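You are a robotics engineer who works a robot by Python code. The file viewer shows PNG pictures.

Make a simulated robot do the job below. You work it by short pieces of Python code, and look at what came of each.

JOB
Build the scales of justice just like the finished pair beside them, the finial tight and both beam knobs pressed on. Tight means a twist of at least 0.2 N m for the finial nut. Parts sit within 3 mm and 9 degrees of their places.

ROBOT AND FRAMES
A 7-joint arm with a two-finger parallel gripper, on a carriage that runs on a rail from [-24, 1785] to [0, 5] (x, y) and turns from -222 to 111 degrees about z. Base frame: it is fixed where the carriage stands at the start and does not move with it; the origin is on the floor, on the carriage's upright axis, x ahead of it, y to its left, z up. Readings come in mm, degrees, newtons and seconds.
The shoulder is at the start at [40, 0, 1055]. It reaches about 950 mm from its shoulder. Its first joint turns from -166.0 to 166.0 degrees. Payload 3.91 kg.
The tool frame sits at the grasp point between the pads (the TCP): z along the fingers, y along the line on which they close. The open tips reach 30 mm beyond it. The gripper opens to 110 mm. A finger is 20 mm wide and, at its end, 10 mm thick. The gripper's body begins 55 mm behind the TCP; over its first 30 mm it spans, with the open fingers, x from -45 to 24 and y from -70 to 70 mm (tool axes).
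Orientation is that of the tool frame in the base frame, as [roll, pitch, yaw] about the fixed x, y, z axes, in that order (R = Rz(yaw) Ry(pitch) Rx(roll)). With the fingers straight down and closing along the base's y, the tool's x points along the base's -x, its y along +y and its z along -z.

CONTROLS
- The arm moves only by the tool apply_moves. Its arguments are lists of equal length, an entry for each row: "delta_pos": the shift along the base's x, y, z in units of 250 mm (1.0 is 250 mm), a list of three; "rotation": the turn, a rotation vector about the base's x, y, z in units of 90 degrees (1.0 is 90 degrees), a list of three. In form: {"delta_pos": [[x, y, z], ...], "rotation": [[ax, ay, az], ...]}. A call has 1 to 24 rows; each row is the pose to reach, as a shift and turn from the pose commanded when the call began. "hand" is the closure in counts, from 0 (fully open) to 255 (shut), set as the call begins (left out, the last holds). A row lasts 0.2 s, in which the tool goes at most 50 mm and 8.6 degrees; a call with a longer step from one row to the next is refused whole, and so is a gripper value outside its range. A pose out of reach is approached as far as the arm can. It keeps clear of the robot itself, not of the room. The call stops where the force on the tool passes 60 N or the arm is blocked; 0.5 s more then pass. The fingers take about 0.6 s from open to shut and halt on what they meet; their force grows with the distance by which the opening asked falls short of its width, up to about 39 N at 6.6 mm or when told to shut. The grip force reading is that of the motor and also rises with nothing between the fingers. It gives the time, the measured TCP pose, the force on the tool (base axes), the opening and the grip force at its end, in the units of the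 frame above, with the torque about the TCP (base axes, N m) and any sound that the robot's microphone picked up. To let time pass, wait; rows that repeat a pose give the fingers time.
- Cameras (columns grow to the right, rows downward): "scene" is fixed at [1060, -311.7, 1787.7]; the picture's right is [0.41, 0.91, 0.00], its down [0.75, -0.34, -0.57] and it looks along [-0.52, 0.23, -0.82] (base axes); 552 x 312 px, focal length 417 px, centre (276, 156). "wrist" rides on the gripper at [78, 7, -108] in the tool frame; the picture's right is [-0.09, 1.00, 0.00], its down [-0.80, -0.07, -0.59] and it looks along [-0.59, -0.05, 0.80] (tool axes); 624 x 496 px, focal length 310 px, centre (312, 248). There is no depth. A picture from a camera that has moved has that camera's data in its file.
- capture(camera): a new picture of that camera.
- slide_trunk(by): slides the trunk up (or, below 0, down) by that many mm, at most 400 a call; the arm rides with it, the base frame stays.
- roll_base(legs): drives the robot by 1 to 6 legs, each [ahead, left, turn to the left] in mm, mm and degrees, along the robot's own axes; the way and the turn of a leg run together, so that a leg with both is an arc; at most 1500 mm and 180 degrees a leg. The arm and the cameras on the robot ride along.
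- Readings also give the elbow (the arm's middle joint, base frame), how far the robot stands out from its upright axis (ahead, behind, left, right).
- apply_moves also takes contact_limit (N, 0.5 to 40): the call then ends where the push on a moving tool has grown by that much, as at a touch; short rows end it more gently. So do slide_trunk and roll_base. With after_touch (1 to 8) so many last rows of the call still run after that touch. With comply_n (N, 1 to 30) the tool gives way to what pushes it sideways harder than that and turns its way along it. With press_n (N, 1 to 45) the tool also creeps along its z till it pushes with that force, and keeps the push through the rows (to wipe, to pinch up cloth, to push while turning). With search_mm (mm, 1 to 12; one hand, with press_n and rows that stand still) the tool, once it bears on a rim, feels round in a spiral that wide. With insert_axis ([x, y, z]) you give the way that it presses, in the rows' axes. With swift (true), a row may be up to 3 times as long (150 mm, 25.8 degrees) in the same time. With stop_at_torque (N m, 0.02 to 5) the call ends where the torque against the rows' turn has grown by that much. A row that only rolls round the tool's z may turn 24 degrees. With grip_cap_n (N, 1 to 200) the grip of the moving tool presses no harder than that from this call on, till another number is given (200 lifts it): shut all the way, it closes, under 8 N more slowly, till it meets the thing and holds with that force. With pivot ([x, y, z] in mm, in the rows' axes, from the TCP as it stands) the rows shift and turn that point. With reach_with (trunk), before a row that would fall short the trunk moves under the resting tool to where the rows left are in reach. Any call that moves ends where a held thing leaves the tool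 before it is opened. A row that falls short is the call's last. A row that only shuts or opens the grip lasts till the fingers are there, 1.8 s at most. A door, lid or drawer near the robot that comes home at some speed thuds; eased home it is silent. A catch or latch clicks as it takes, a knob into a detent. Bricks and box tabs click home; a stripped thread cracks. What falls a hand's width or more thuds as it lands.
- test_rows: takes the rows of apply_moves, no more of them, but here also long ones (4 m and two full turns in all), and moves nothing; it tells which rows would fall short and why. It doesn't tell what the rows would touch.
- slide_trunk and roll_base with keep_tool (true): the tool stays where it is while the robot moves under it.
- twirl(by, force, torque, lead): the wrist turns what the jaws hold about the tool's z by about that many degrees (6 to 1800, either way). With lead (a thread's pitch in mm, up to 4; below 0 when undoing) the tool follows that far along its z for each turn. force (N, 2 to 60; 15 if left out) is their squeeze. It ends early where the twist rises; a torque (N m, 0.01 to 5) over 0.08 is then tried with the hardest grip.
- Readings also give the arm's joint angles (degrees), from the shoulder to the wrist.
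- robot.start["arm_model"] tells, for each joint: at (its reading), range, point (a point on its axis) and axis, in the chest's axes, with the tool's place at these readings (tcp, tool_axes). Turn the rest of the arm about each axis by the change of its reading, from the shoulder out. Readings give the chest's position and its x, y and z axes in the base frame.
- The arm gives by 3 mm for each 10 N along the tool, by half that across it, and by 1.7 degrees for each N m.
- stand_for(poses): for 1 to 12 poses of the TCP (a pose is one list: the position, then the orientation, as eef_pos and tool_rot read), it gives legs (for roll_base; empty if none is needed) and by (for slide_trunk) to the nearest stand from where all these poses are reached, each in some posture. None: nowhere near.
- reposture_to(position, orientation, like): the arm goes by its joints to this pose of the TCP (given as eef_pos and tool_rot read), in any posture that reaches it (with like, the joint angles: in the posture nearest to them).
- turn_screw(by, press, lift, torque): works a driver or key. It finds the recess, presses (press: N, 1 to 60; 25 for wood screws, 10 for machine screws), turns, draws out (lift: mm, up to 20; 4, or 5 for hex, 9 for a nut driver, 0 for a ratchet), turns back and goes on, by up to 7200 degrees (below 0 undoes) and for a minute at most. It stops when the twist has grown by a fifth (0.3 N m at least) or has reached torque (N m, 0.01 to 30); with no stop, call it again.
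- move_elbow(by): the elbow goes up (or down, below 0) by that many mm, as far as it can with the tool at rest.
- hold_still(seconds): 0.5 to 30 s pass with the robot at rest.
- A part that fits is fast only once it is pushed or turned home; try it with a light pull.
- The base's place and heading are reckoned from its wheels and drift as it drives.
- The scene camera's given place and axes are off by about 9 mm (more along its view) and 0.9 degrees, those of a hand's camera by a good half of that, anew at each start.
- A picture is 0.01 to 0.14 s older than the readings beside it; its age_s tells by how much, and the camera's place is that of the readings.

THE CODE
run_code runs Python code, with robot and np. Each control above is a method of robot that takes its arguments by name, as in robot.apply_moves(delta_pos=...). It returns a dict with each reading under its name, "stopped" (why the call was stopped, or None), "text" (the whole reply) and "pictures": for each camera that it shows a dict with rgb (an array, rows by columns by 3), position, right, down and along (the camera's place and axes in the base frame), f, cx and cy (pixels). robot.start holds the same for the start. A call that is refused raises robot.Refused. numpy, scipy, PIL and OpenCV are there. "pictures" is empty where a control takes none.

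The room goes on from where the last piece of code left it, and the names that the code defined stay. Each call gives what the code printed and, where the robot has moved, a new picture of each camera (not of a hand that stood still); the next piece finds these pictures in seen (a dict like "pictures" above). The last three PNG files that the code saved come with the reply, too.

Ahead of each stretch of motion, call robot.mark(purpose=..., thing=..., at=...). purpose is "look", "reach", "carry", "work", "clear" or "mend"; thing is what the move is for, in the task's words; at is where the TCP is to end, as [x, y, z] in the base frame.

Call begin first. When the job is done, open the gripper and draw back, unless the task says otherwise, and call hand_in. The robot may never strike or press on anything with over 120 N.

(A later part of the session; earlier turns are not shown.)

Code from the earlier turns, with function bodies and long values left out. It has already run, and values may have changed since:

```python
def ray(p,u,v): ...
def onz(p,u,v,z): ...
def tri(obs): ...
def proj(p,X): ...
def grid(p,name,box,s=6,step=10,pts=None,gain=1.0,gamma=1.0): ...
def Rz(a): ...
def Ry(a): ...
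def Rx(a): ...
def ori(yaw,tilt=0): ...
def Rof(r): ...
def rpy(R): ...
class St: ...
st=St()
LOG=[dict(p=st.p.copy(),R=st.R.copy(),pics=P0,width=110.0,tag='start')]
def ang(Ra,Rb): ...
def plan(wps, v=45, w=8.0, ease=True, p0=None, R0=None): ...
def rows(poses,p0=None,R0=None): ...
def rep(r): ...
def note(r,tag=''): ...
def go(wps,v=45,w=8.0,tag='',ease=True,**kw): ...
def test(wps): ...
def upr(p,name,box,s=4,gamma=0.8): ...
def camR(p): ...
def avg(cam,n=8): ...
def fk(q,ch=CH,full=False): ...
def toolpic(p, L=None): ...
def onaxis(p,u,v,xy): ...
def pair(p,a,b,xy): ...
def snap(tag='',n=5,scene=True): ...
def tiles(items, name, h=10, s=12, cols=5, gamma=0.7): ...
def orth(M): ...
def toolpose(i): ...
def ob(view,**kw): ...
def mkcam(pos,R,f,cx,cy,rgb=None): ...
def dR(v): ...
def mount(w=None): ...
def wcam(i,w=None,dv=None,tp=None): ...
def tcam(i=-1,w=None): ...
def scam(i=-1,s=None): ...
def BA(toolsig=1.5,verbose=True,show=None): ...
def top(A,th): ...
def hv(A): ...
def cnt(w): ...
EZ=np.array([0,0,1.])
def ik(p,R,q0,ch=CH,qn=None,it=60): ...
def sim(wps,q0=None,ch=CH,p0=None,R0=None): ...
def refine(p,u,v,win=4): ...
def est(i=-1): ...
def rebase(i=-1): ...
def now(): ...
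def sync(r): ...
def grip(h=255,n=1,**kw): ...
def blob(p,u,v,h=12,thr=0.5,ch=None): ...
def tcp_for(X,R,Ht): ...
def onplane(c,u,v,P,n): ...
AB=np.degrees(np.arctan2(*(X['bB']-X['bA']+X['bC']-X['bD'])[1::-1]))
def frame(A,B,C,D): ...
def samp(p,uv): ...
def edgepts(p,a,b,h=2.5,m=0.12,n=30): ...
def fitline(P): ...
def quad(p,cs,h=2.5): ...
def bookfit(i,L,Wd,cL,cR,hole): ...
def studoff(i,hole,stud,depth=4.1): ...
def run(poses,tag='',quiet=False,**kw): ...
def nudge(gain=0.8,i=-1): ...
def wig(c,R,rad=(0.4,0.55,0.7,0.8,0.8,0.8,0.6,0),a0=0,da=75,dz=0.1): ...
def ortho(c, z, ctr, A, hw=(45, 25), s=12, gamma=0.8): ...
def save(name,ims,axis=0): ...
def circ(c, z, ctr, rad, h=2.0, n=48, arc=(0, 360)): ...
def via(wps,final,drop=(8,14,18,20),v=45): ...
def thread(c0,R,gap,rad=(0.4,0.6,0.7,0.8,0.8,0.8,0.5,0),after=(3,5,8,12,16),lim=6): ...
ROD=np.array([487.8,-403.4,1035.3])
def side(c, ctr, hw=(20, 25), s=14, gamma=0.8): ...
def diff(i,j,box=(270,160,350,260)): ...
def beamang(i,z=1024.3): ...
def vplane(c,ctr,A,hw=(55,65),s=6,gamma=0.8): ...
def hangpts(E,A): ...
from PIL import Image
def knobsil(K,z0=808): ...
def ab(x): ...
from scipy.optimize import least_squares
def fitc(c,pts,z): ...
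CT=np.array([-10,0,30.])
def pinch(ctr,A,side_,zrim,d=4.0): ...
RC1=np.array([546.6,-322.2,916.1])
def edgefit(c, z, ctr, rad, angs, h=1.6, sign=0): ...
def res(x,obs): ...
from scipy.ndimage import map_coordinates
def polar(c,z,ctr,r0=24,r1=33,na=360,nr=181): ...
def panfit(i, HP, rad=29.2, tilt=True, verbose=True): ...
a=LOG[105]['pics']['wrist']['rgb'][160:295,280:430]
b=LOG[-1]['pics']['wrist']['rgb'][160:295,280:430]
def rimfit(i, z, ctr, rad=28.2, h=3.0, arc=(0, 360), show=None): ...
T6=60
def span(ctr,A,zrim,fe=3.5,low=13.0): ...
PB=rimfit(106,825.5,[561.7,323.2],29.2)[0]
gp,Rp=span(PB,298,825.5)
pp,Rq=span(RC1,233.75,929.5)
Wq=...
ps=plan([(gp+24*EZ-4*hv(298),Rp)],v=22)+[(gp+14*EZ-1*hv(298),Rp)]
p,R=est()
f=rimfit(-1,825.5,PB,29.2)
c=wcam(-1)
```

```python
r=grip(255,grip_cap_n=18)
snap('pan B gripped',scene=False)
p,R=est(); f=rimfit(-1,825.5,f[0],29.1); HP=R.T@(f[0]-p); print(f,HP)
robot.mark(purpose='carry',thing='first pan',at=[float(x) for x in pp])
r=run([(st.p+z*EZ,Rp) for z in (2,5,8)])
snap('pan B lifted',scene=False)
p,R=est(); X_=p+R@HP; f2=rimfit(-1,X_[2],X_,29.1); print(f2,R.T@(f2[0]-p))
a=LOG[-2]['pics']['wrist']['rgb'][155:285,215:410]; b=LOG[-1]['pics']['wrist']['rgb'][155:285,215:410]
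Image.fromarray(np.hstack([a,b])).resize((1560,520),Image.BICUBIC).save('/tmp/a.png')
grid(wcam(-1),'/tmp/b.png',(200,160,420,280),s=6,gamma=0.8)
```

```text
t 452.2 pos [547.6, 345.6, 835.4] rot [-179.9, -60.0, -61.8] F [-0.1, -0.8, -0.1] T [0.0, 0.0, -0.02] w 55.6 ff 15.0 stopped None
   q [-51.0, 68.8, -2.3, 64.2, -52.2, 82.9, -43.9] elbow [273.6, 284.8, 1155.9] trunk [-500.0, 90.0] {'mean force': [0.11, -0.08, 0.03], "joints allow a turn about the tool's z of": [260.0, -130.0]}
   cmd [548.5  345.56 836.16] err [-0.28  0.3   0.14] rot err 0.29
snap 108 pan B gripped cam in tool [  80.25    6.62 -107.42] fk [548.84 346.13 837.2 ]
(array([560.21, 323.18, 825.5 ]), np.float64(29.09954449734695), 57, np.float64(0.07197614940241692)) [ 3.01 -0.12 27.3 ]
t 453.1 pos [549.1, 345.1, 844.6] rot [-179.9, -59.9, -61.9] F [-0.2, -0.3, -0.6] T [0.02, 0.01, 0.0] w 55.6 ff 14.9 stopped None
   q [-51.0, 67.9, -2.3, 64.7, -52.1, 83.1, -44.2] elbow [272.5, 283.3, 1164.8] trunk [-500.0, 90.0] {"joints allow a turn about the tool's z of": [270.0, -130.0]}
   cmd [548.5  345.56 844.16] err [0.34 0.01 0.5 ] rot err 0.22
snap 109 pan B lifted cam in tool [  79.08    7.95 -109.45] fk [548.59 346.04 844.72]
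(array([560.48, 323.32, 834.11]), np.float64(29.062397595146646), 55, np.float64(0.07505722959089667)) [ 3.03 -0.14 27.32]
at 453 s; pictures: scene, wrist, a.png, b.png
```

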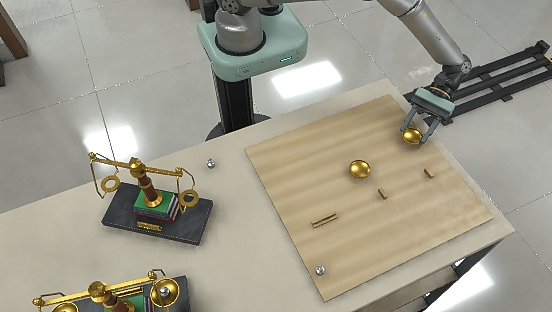

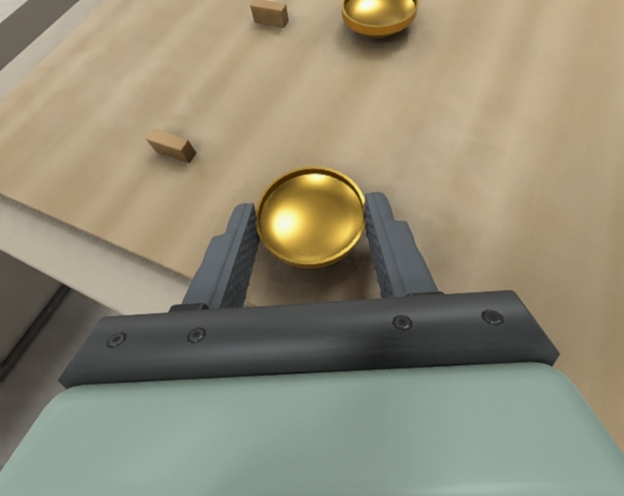

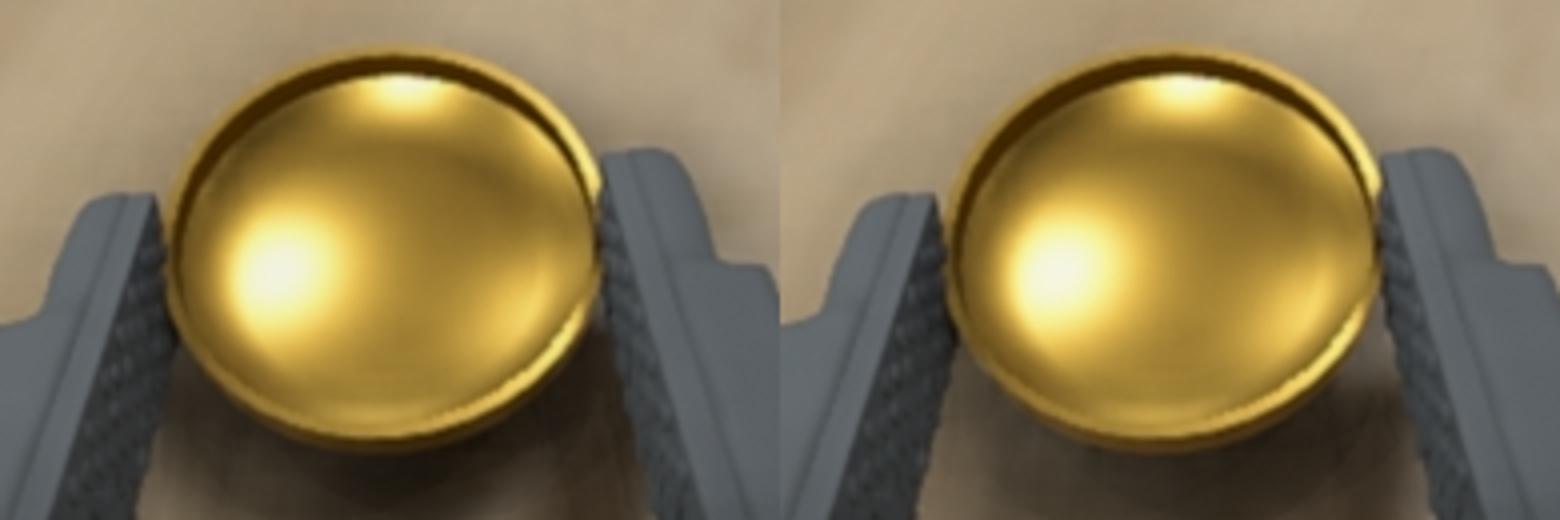

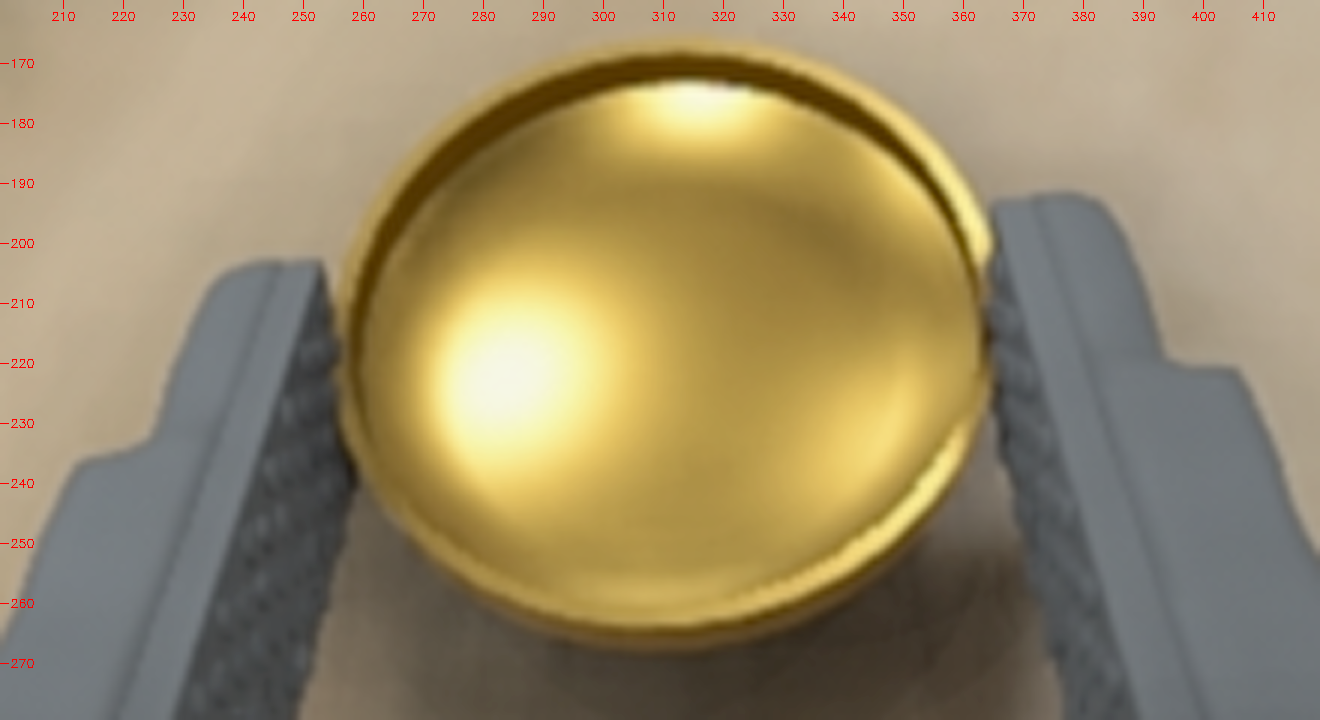

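```python
Rq=top(233.75,T6)
RC1=np.array([546.3,-322.0,916.1])
pp=tcp_for([RC1[0],RC1[1],929.5],Rq,HP); print(pp)
pre=pp+9*EZ+55*hv(AB)
Wq=[(st.p+40*EZ,Rp),(np.array([615,20,935.]),top(268,T6)),(np.array([622,-195,948.]),top(238,T6)),(pre+12*hv(AB),Rq)]
ps=plan(Wq,v=42)+[(pre+4*hv(AB),Rq),(pre,Rq)]
r=run(ps)
snap('pan B before hanger')
p,R=est(); X_=p+R@HP; f2=rimfit(-1,X_[2],X_,29.1); print(f2,R.T@(f2[0]-p))
c=wcam(-1); P=hangpts([RC1[0],RC1[1],1029.3],AB+90)
print(circ(c,916.1,RC1[:2],12.6,h=3))
grid(c,'/tmp/b.png',(200,90,420,280),s=6,gamma=0.8,pts=[proj(c,x) for x in P])
```

```text
[ 561.07 -301.65  940.54]
t 457.3 pos [593.0, -257.3, 949.8] rot [-179.6, -59.9, -126.4] F [0.0, 0.6, -1.1] T [-0.03, -0.02, 0.0] w 55.6 ff 15.4 stopped None
   q [0.3, 60.3, -18.8, 64.4, -37.4, 86.1, -54.9] elbow [389.1, -12.2, 1213.5] trunk [-500.0, 90.0] {"joints allow a turn about the tool's z of": [270.0, -120.0]}
   cmd [ 593.59 -257.29  949.54] err [-0.33 -0.32  0.23] rot err 0.30
snap 110 pan B before hanger cam in tool [  79.43    5.6  -106.88] fk [ 593.51 -257.92  949.74]
(array([ 577.05, -278.58,  938.96]), np.float64(28.53402565012222), 36, np.float64(0.7319180800777758)) [ 3.4   1.24 27.96]
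(array([ 545.9 , -322.09,  916.1 ]), np.float64(12.502328818484662), 48, 0.14018209362404477)
at 457 s; pictures: scene, wrist, b.png
```

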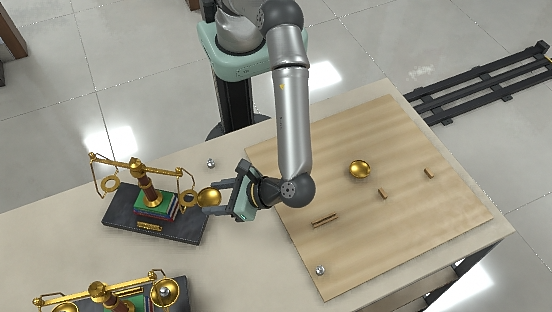

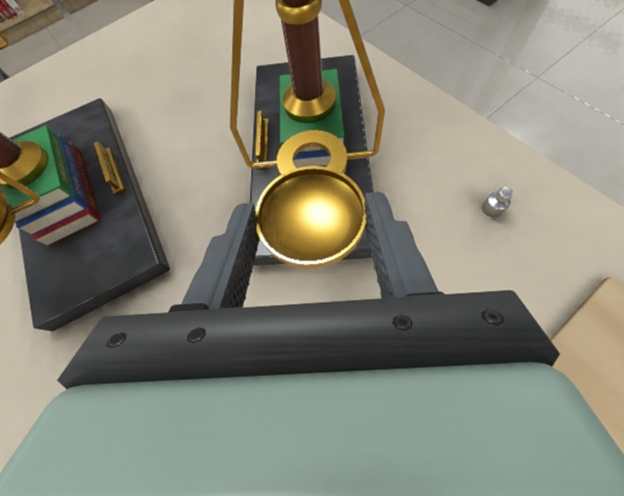

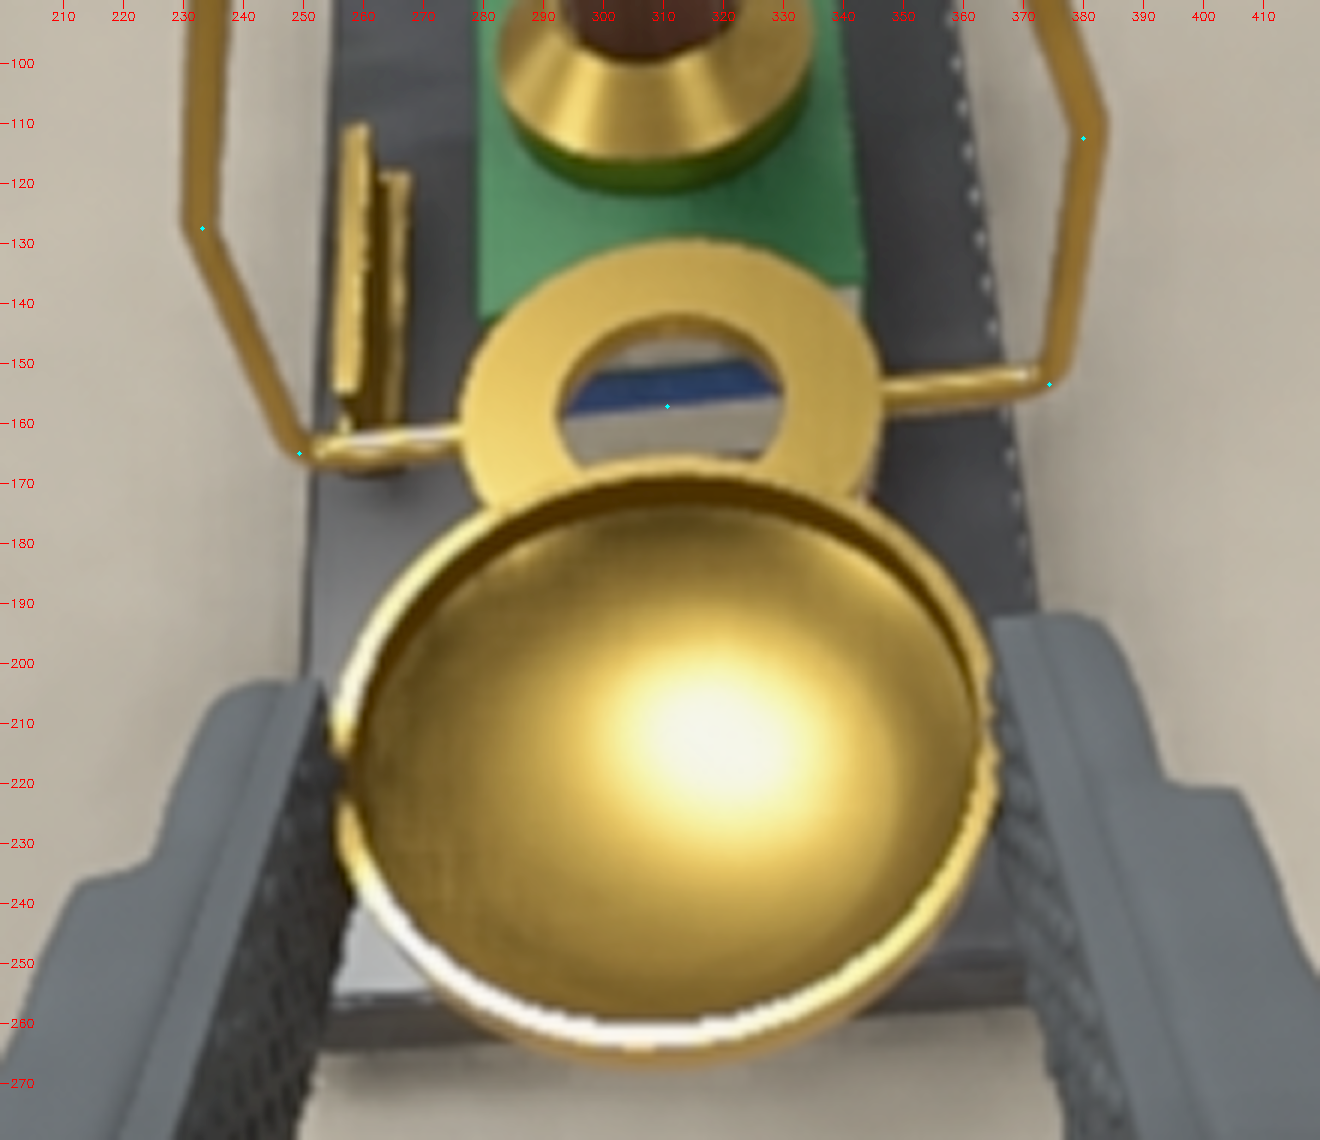

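```python
RC1=np.array([545.9,-322.1,916.1])
pp=tcp_for([RC1[0],RC1[1],929.5],Rq,HP)
ps=[(pp+9*EZ+s*hv(AB),Rq) for s in (45,32,20,11,5,1.5,0)]+[(pp+7.5*EZ,Rq),(pp+6.5*EZ,Rq)]
r=run(ps,contact_limit=3)
snap('pan B over ring',scene=False)
p,R=est(); X_=p+R@HP; print('pan',X_,ab(X_-RC1))
c=wcam(-1); P=hangpts([RC1[0],RC1[1],1029.3],AB+90)
grid(c,'/tmp/b.png',(200,130,420,280),s=6,gamma=0.8,pts=[proj(c,x) for x in P])
```

```text
t 460.3 pos [559.9, -300.5, 947.0] rot [-179.7, -60.1, -126.3] F [-0.1, 0.4, -0.8] T [0.01, -0.04, -0.01] w 55.6 ff 15.6 stopped None
   q [2.7, 57.2, -20.2, 72.0, -39.3, 79.7, -54.4] elbow [377.2, -27.0, 1230.1] trunk [-500.0, 90.0] {"joints allow a turn about the tool's z of": [280.0, -130.0]}
   cmd [ 560.67 -301.75  947.04] err [-0.29  1.56  0.04] rot err 0.28
snap 111 pan B over ring cam in tool [  79.32    7.4  -108.04] fk [ 560.86 -299.87  947.16]
pan [ 545.42 -320.79  936.38] [ 0.77  1.16 20.28]
at 460 s; pictures: scene, wrist, b.png
```

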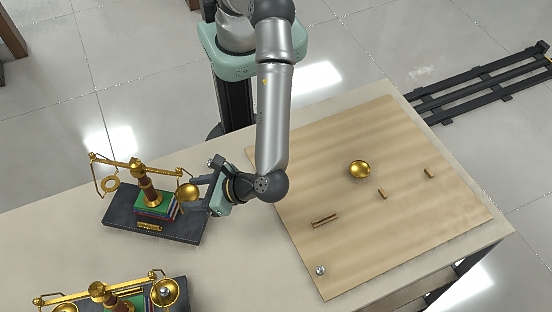

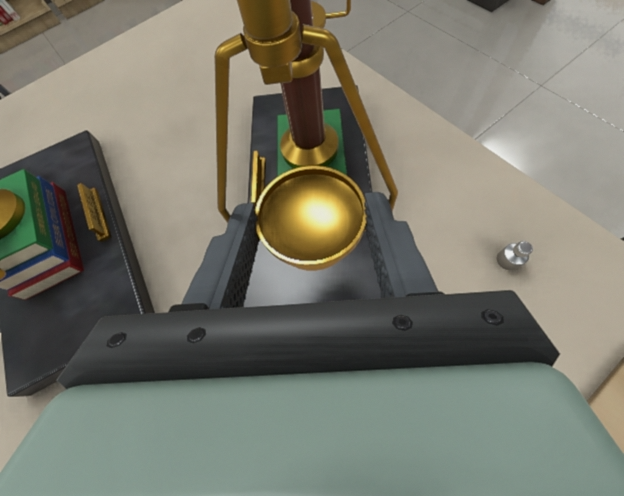

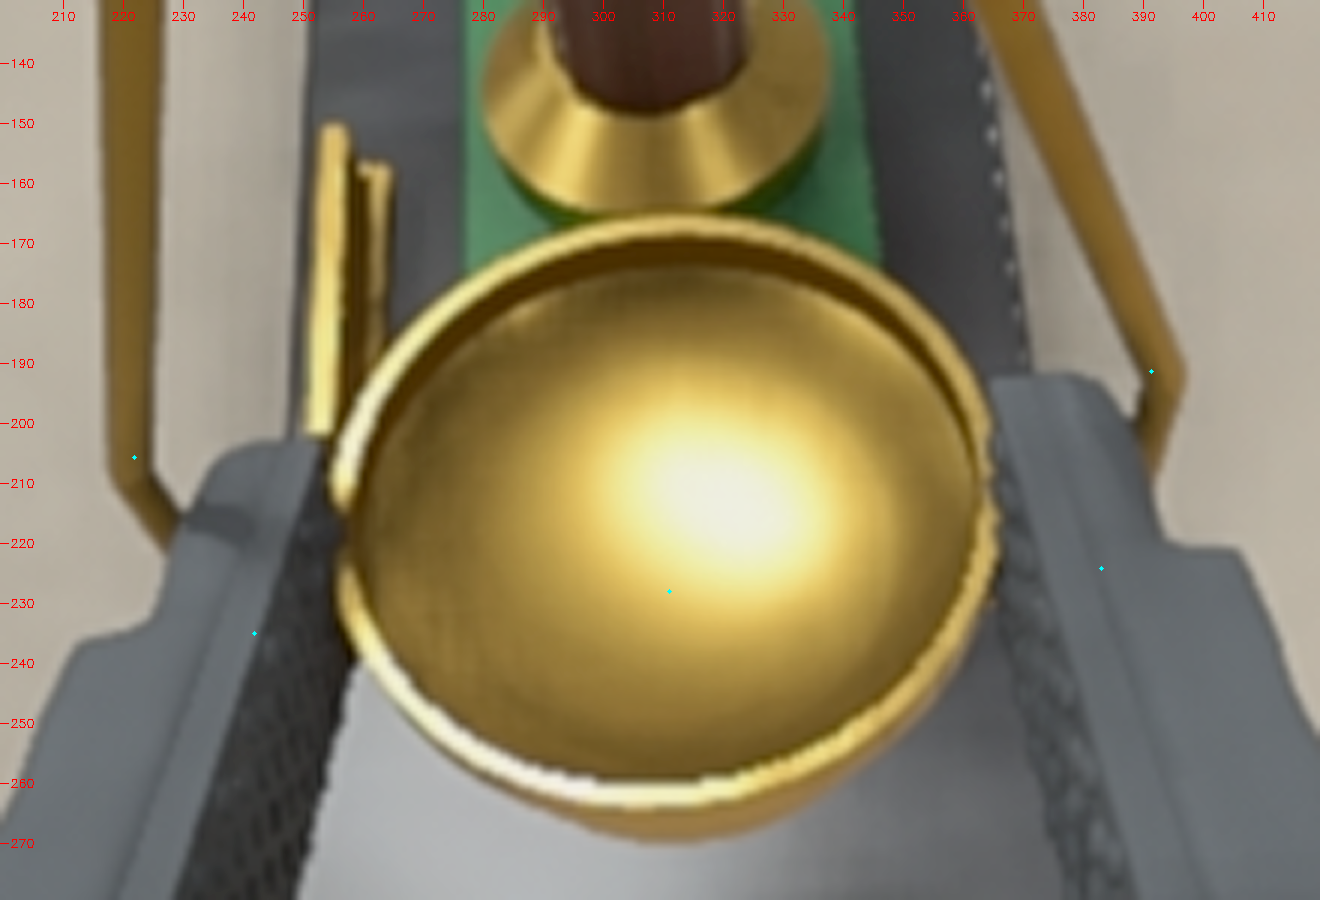

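```python
k1=onz(c,221.3,209,947.3); k2=onz(c,393.3,191.5,947.3); km=(k1+k2)/2
rn=onz(c,311,270,911.6)
print('knees',ab(km-X_),np.linalg.norm(k1-k2),np.degrees(np.arctan2(*(k2-k1)[1::-1])),'ring near edge',ab(rn-X_))
d=(km-X_)*[1,1,0]; d=d-0.5*(d@hv(AB))*hv(AB)
p0=st.p+0.7*d
r=run([(p0-z*EZ,Rq) for z in (1,2,3,4,5,6,7,8,9)],contact_limit=2.0)
snap('pan B lowered',scene=False)
p,R=est(); X_=p+R@HP; print('pan',X_,ab(X_-RC1))
c=wcam(-1)
grid(c,'/tmp/b.png',(200,130,420,280),s=6,gamma=0.8,pts=[proj(c,x) for x in P])
```

```text
knees [ 0.05 -0.83 10.92] 84.18195572582502 144.91513820659623 ring near edge [ 23.27  -2.58 -24.78]
t 462.7 pos [560.7, -300.4, 940.6] rot [-179.7, -60.1, -126.2] F [0.7, -0.2, 1.3] T [0.02, 0.02, -0.02] w 55.6 ff 15.2 stopped stopped in row 9: the force on the tool changed by as much as was asked; the commanded pose now lies on the row's line, as far along as the tool got
   q [2.9, 58.1, -20.1, 71.5, -39.2, 79.5, -54.1] elbow [380.7, -31.1, 1226.6] trunk [-500.0, 90.0] {"joints allow a turn about the tool's z of": [280.0, -130.0], 'stopped in row 9': "the force on the tool changed by as much as was asked; the commanded pose now lies on the row's line, as far along as the tool got"}
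   cmd [ 561.15 -302.08  940.18] err [0.08 1.38 0.  ] rot err 0.36
snap 112 pan B lowered cam in tool [  78.04    5.28 -106.45] fk [ 561.76 -301.    939.77]
pan [ 546.62 -321.68  929.02] [ 0.76 -0.33 12.92]
at 463 s; pictures: scene, wrist, b.png
```

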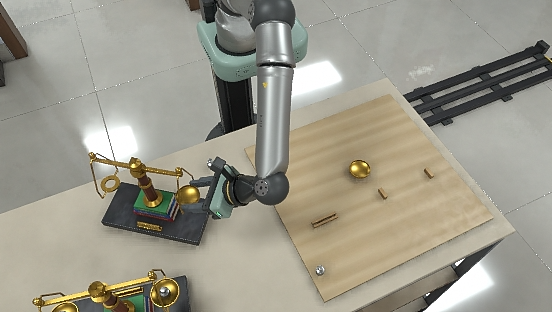

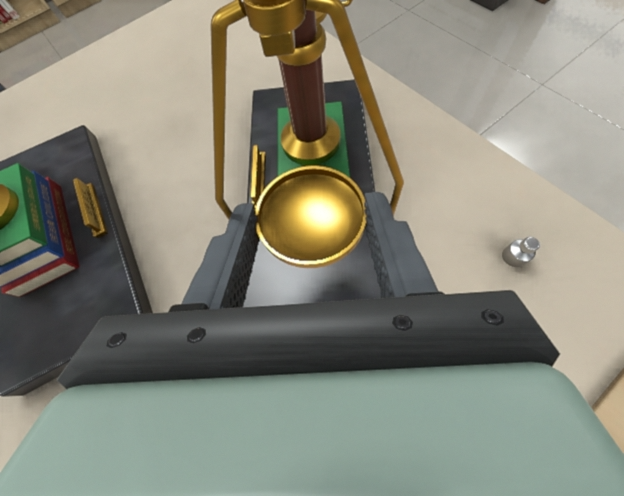

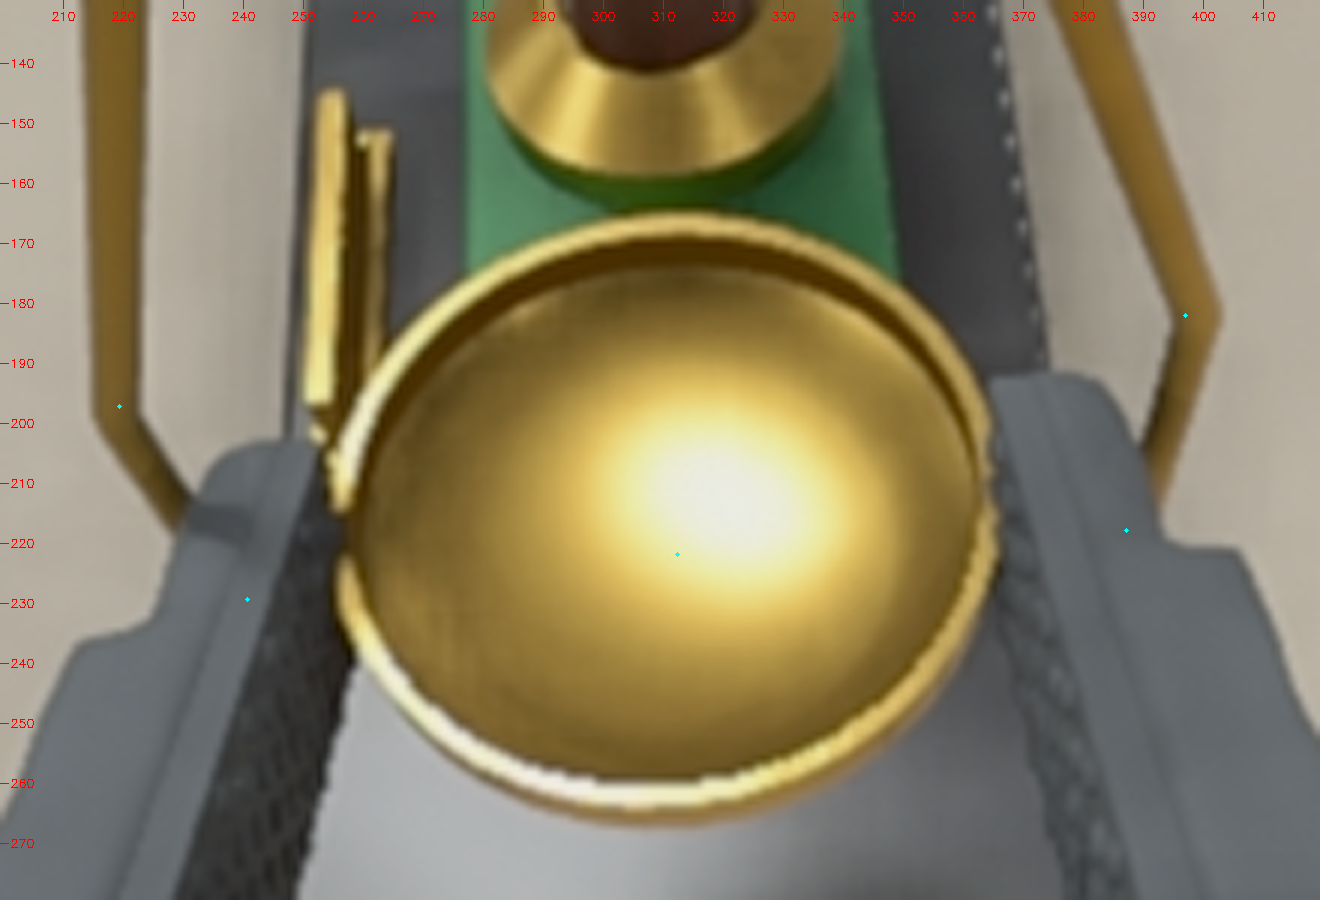

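```python
robot.mark(purpose='clear',thing='first pan',at=[float(x) for x in st.p+50*hv(AB)+5*EZ])
r=grip(cnt(59.1))
snap('pan B let go',scene=False)
p0=st.p.copy()
r=run([(p0+s*hv(AB)+z*EZ,Rq) for s,z in ((2,0.3),(6,0.6),(13,1),(25,2),(40,4),(50,5))],contact_limit=4)
snap('pan B placed')
a=LOG[-3]['pics']['wrist']['rgb'][150:280,200:420]; b=LOG[-2]['pics']['wrist']['rgb'][150:280,200:420]
Image.fromarray(np.hstack([a,b])).resize((1540,455),Image.BICUBIC).save('/tmp/a.png')
c=wcam(-1)
grid(c,'/tmp/b.png',(210,80,410,220),s=6,gamma=0.8,pts=[proj(c,x) for x in P]+[proj(c,np.r_[RC1[:2],929]+29*hv(a)) for a in range(0,360,20)])
```

```text
t 463.4 pos [560.8, -300.3, 940.7] rot [-179.7, -60.1, -126.2] F [0.0, 0.2, 0.5] T [0.02, 0.01, -0.02] w 58.9 ff 0.1 stopped None
   q [2.9, 58.1, -20.1, 71.5, -39.2, 79.5, -54.1] elbow [380.7, -31.1, 1226.6] trunk [-500.0, 90.0] {'mean force': [0.04, 0.33, -0.13], "joints allow a turn about the tool's z of": [280.0, -130.0], 'heard': 'pop'}
   cmd [ 561.15 -302.08  940.18] err [0.13 1.43 0.05] rot err 0.36
snap 113 pan B let go cam in tool [  77.99    5.22 -106.33] fk [ 561.76 -301.    939.77]
t 466.6 pos [589.8, -261.0, 945.7] rot [-179.7, -60.1, -126.2] F [-0.2, -0.4, -0.2] T [0.0, 0.0, -0.03] w 58.9 ff 0.1 stopped None
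   q [0.4, 60.3, -18.9, 65.4, -37.5, 85.4, -54.5] elbow [389.0, -15.5, 1211.7] trunk [-500.0, 90.0] {"joints allow a turn about the tool's z of": [270.0, -130.0]}
   cmd [ 590.71 -261.76  945.18] err [-1.2   1.01  0.2 ] rot err 0.36
snap 114 pan B placed cam in tool [  79.42    8.52 -108.08] fk [ 589.22 -260.5   945.07]
at 467 s; pictures: scene, wrist, a.png, b.png
```

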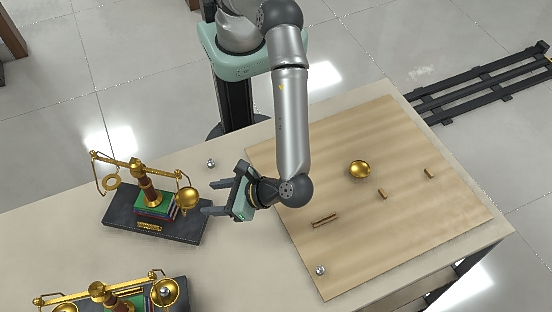

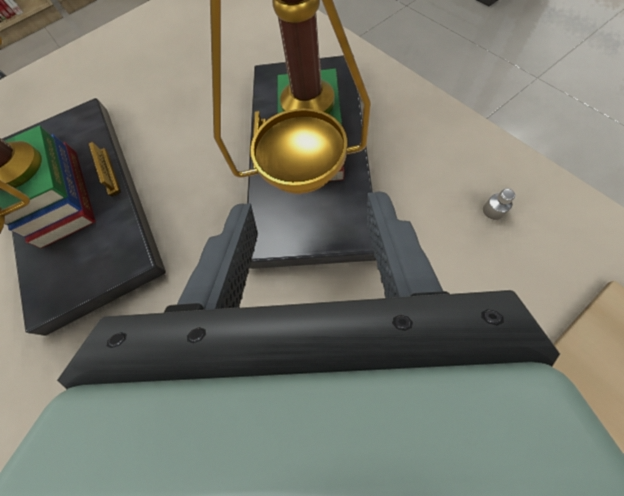

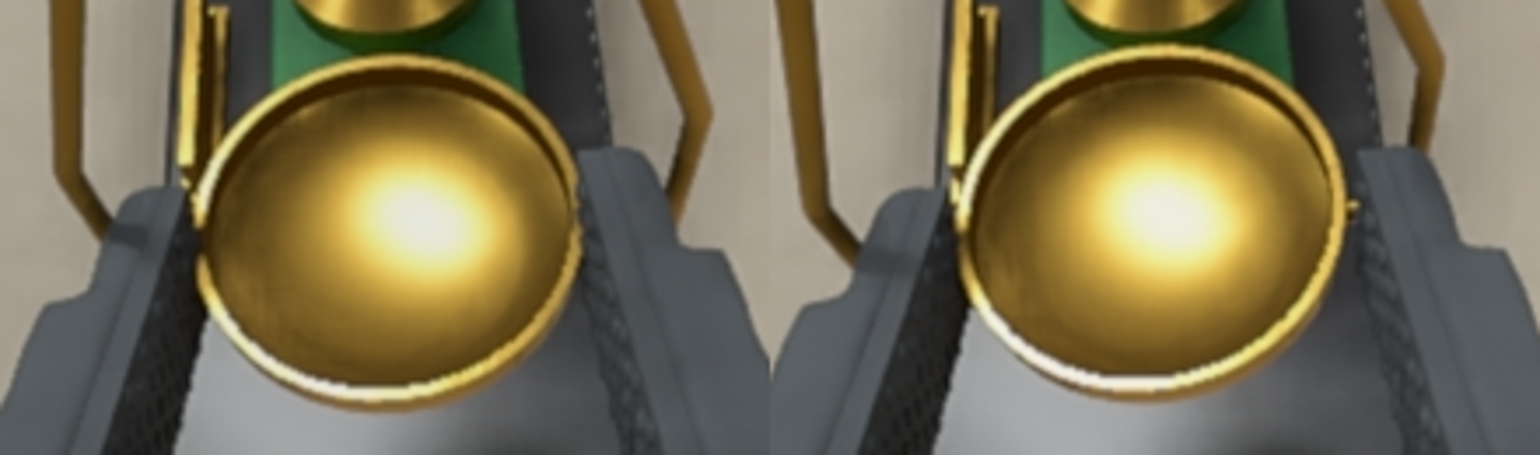

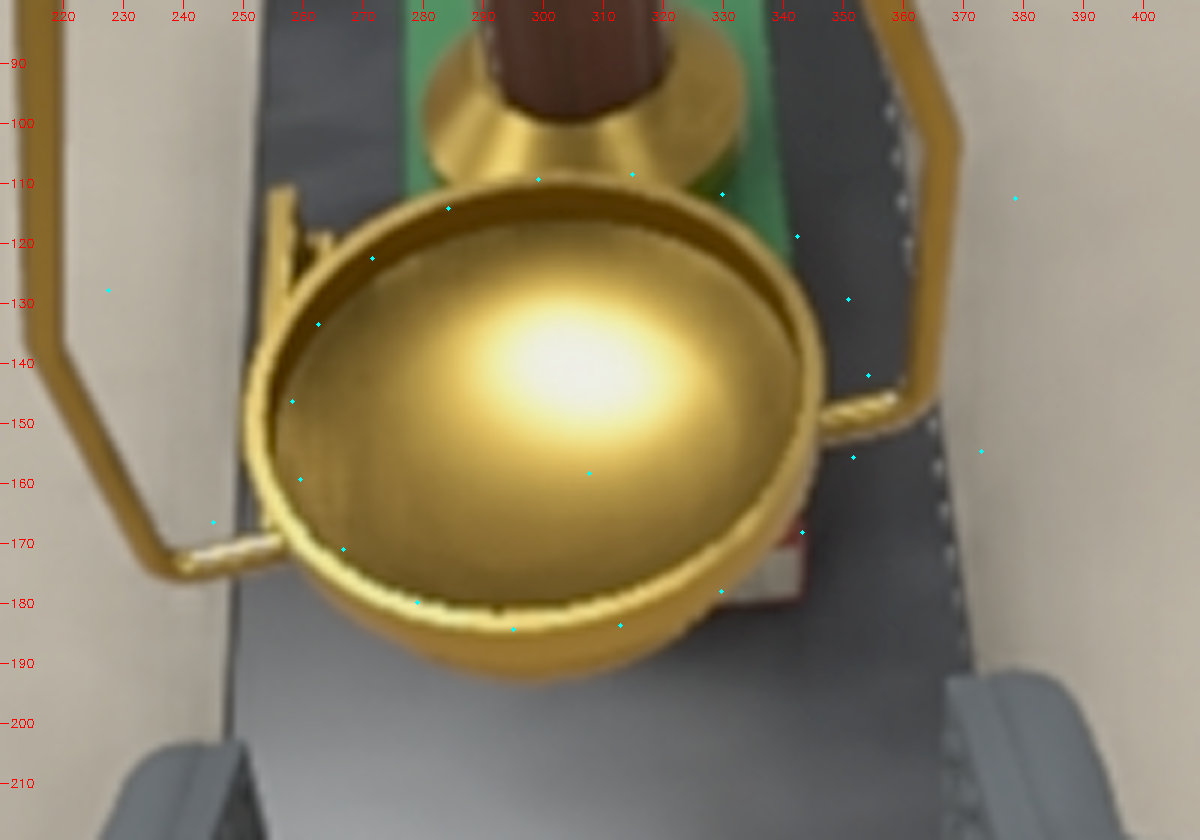

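```python
a=LOG[112]['pics']['wrist']['rgb'][0:230,180:440]; b=LOG[113]['pics']['wrist']['rgb'][0:230,180:440]
Image.fromarray(np.hstack([a,b])).resize((1560,690),Image.BICUBIC).save('/tmp/a.png')
a=LOG[110]['pics']['scene']['rgb'][135:250,80:230]; b=LOG[114]['pics']['scene']['rgb'][135:250,80:230]
Image.fromarray(np.hstack([a,b])).resize((1800,690),Image.LANCZOS).save('/tmp/b.png')
a=LOG[110]['pics']['wrist']['rgb'][0:230,180:440]; b=LOG[114]['pics']['wrist']['rgb'][0:230,180:440]
Image.fromarray(np.hstack([a,b])).resize((1560,690),Image.BICUBIC).save('/tmp/c.png')
```

```text
at 467 s; pictures: a.png, b.png, c.png
```

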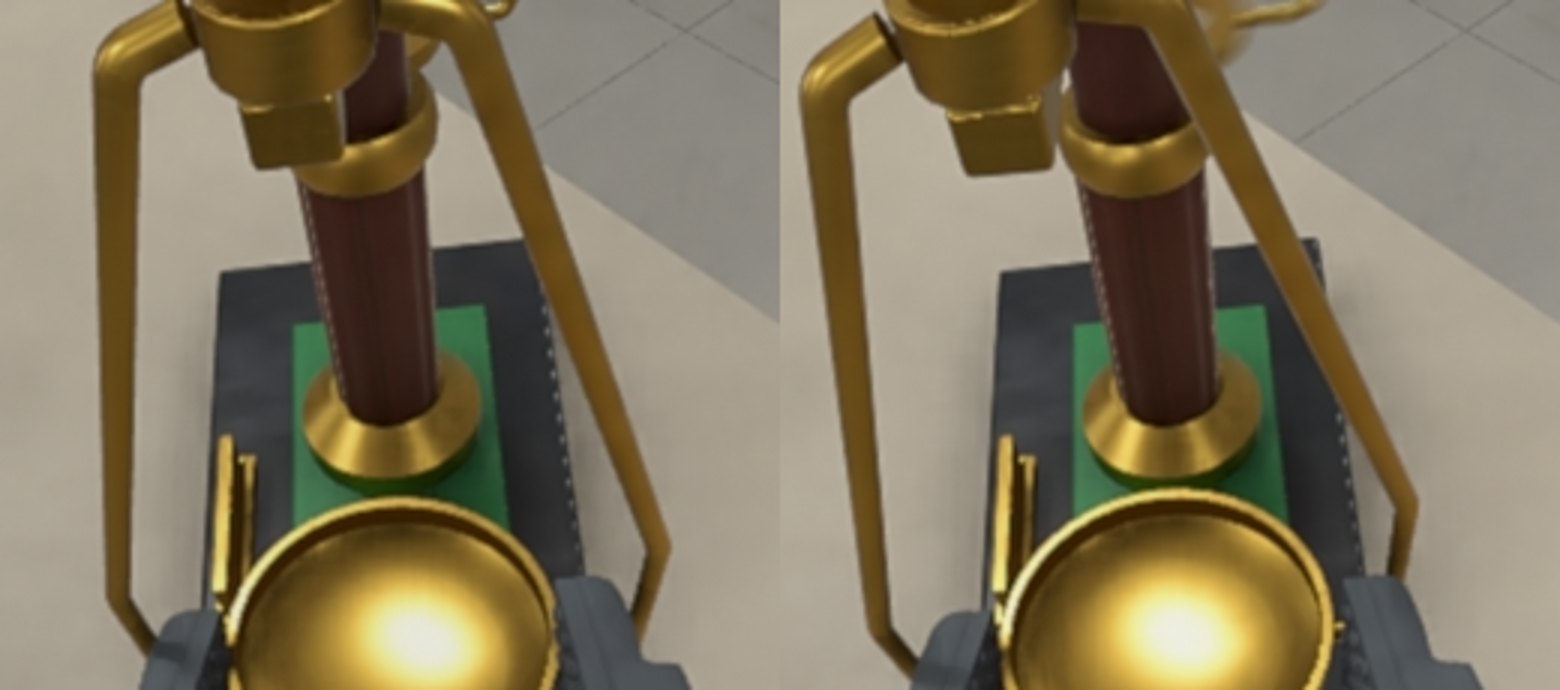

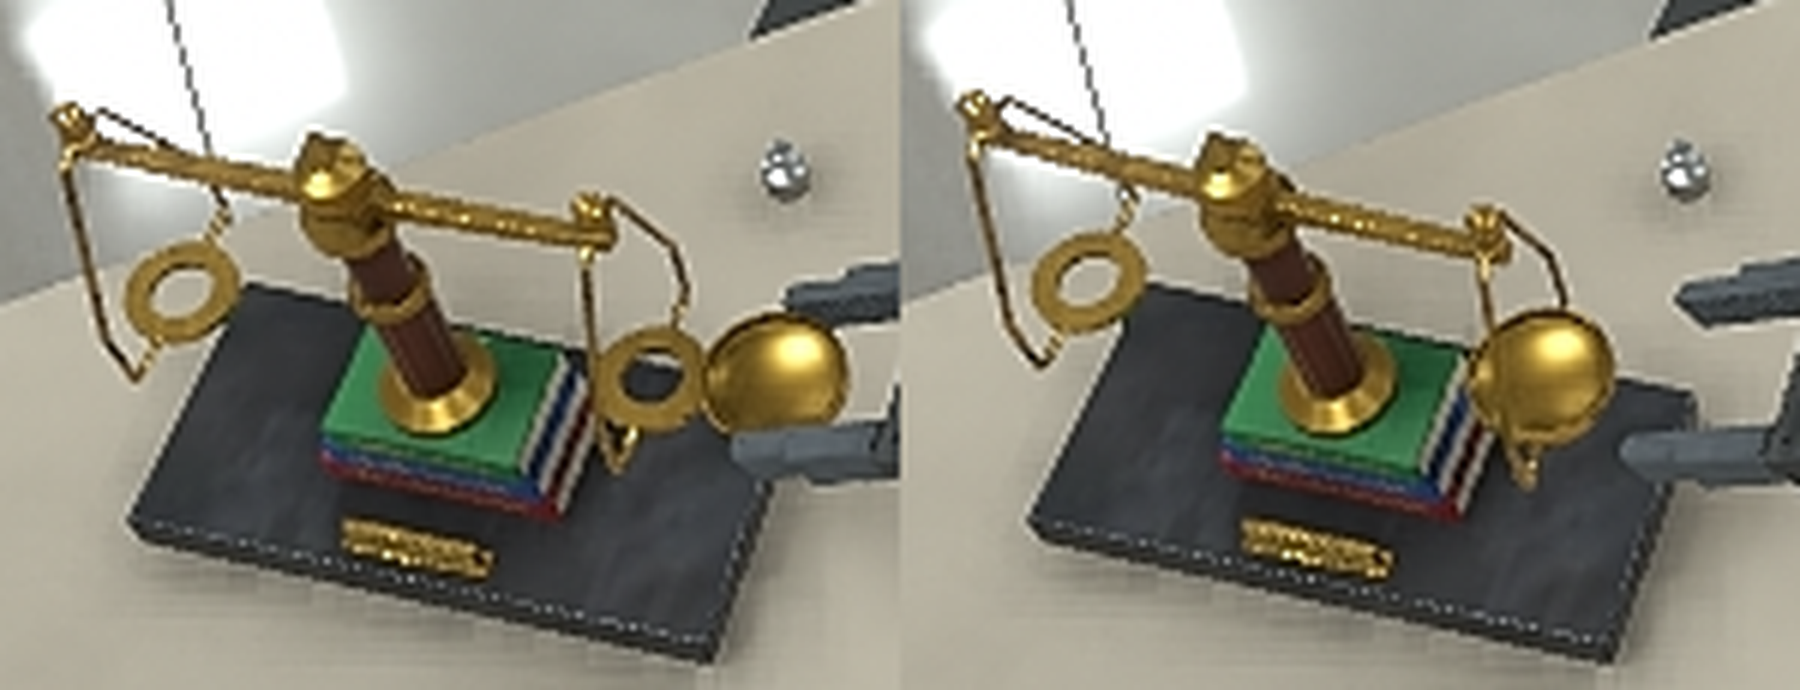

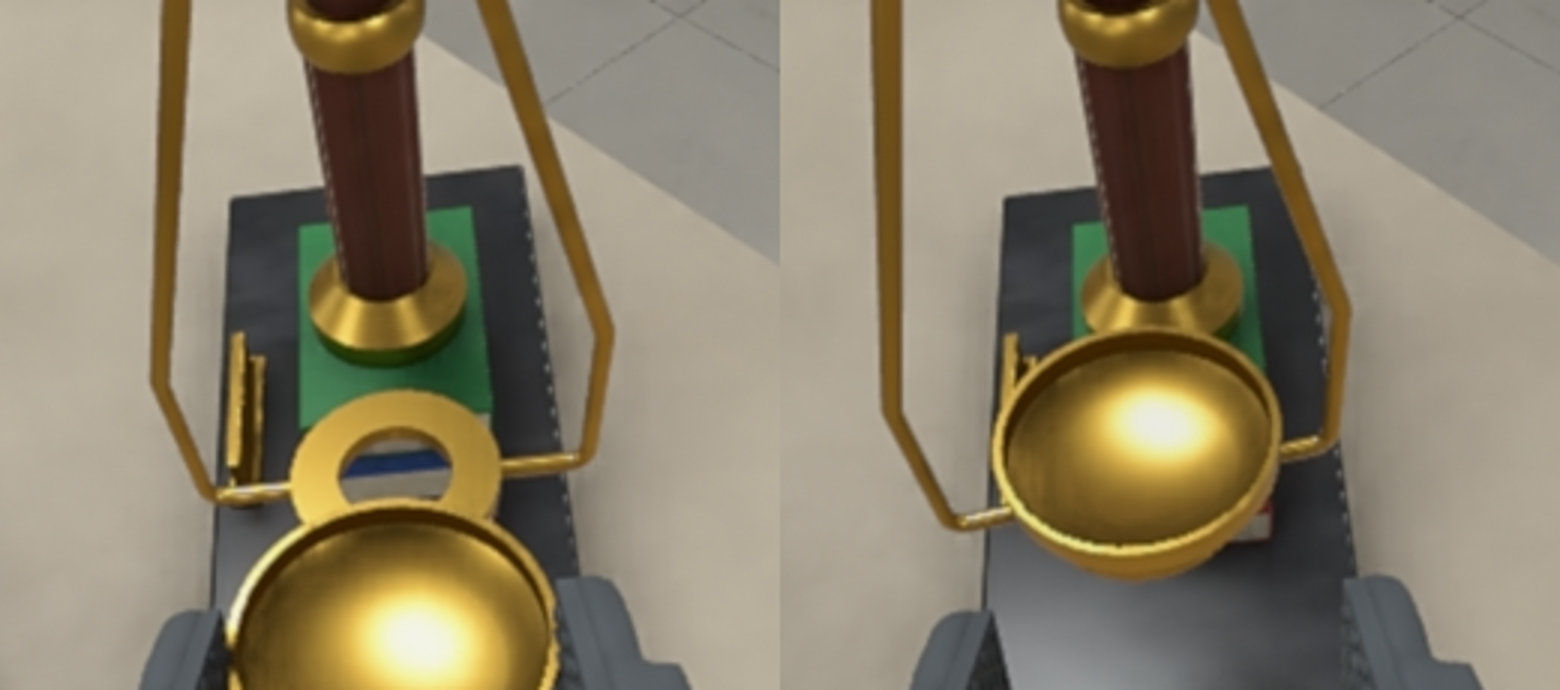

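```python
c=wcam(114)
k1=onz(c,217,138,947.3); k2=onz(c,366.3,103,947.3); km=(k1+k2)/2
b1=onz(c,237.5,173.5,913.9); b2=onz(c,363,146.5,913.9); bm=(b1+b2)/2
azf=lambda d:np.degrees(np.arctan2(d[1],d[0]))
print('knees mid',km,np.linalg.norm(k1-k2),azf(k2-k1)-90-AB); print('bottom mid',bm,np.linalg.norm(b1-b2),azf(b2-b1)-90-AB)
print('beam',azf(km-ROD)-AB,azf(bm-ROD)-AB, 'was',azf(RC1-ROD)-AB)
pts=[(250.2,148),(254,131),(265,119),(283,110.5),(303,107.7),(325,111.5),(339,121),(346.5,138),(344,155),(333,171),(315,181.5),(293,185),(272,180.5),(257,168)]
print(fitc(c,pts,929))
s=least_squares(lambda x:res(np.r_[x[:3],29.05,x[3:]],[(c,pts)]),[550,-325,929,0,0]); print(s.x[:3],np.degrees(s.x[3:]),np.std(s.fun))
c3=wcam(113); c2=wcam(112)
print('beam end 112',ab(onz(c2,279,55,1018.3)-ROD),'113',ab(onz(c3,257,58,1018.3)-ROD))
for i in (110,114):
    cs=scam(i); print(i,[np.round(proj(cs,np.r_[(ROD+s_*100*hv(AB+da))[:2],1041]),1) for da in (0,-3.3) for s_ in (1,-1)])
```

```text
knees mid [ 549.88 -326.25  947.3 ] 84.18865873488635 9.938521206004332
bottom mid [ 549.38 -326.06  913.9 ] 83.09699451019618 8.590490192634341
beam -2.5732309227672587 -2.2815672363300834 was 0.6972873484068458
(array([ 549.07, -325.9 ,   29.66]), np.float64(0.42))
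[ 549.94 -324.06  931.12] [-0.68  1.23] 0.3433240037615289
beam end 112 [108.27   1.59 -17.  ] 113 [108.45  -3.93 -17.  ]
110 [array([177.6, 169.9]), array([ 91.2, 153.1]), array([176.6, 172.1]), array([ 92.4, 151. ])]
114 [array([177.6, 169.9]), array([ 91.2, 153.1]), array([176.6, 172.1]), array([ 92.4, 151. ])]
at 467 s; pictures: none, as the robot has not moved
```

```python
HC=(km+bm)/2; AT=233.75+9.3
Rt=top(AT,T6); gt=np.array([HC[0],HC[1],944.3])-11*hv(AT)
robot.mark(purpose='mend',thing='second hanger',at=[float(x) for x in gt])
r=go([(gt-42*hv(AT),Rt)],v=20,hand=cnt(104))
r=run([(gt-s*hv(AT),Rt) for s in (30,18,9,3,0)],contact_limit=3)
snap('at hanger B again',scene=False)
c=wcam(-1); p,R=est()
P=hangpts([HC[0],HC[1],1029.3],AT+90)
grid(c,'/tmp/b.png',(170,0,450,300),s=4,step=20,gamma=0.8,pts=[proj(c,x) for x in P])
print(R.T@(np.r_[HC[:2],944.3]-p))
```

```text
t 467.6 pos [573.1, -278.7, 945.0] rot [-179.7, -60.0, -117.4] F [-0.1, 0.4, -0.1] T [0.01, 0.02, -0.03] w 104.6 ff 0.1 stopped None
   q [-0.8, 55.0, -19.9, 77.2, -43.5, 73.7, -54.2] elbow [371.1, -9.4, 1245.3] trunk [-500.0, 90.0] {"joints allow a turn about the tool's z of": [290.0, -120.0]}
   cmd [ 573.65 -278.91  944.3 ] err [-0.14  0.3   0.44] rot err 0.24
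t 469.9 pos [553.6, -317.0, 942.0] rot [-179.8, -60.0, -117.4] F [0.2, -1.1, 0.1] T [0.0, 0.01, 0.0] w 104.6 ff 0.1 stopped None
   q [1.8, 54.0, -21.2, 80.1, -45.1, 69.6, -54.7] elbow [369.0, -26.1, 1248.3] trunk [-500.0, 90.0] {"joints allow a turn about the tool's z of": [290.0, -120.0]}
   cmd [ 554.62 -316.35  944.3 ] err [-0.58 -0.08 -1.62] rot err 0.29
snap 115 at hanger B again cam in tool [  79.34    5.88 -109.2 ] fk [ 554.47 -315.86  943.36]
[ 6.3  -0.08  8.48]
at 470 s; pictures: scene, wrist, b.png
```

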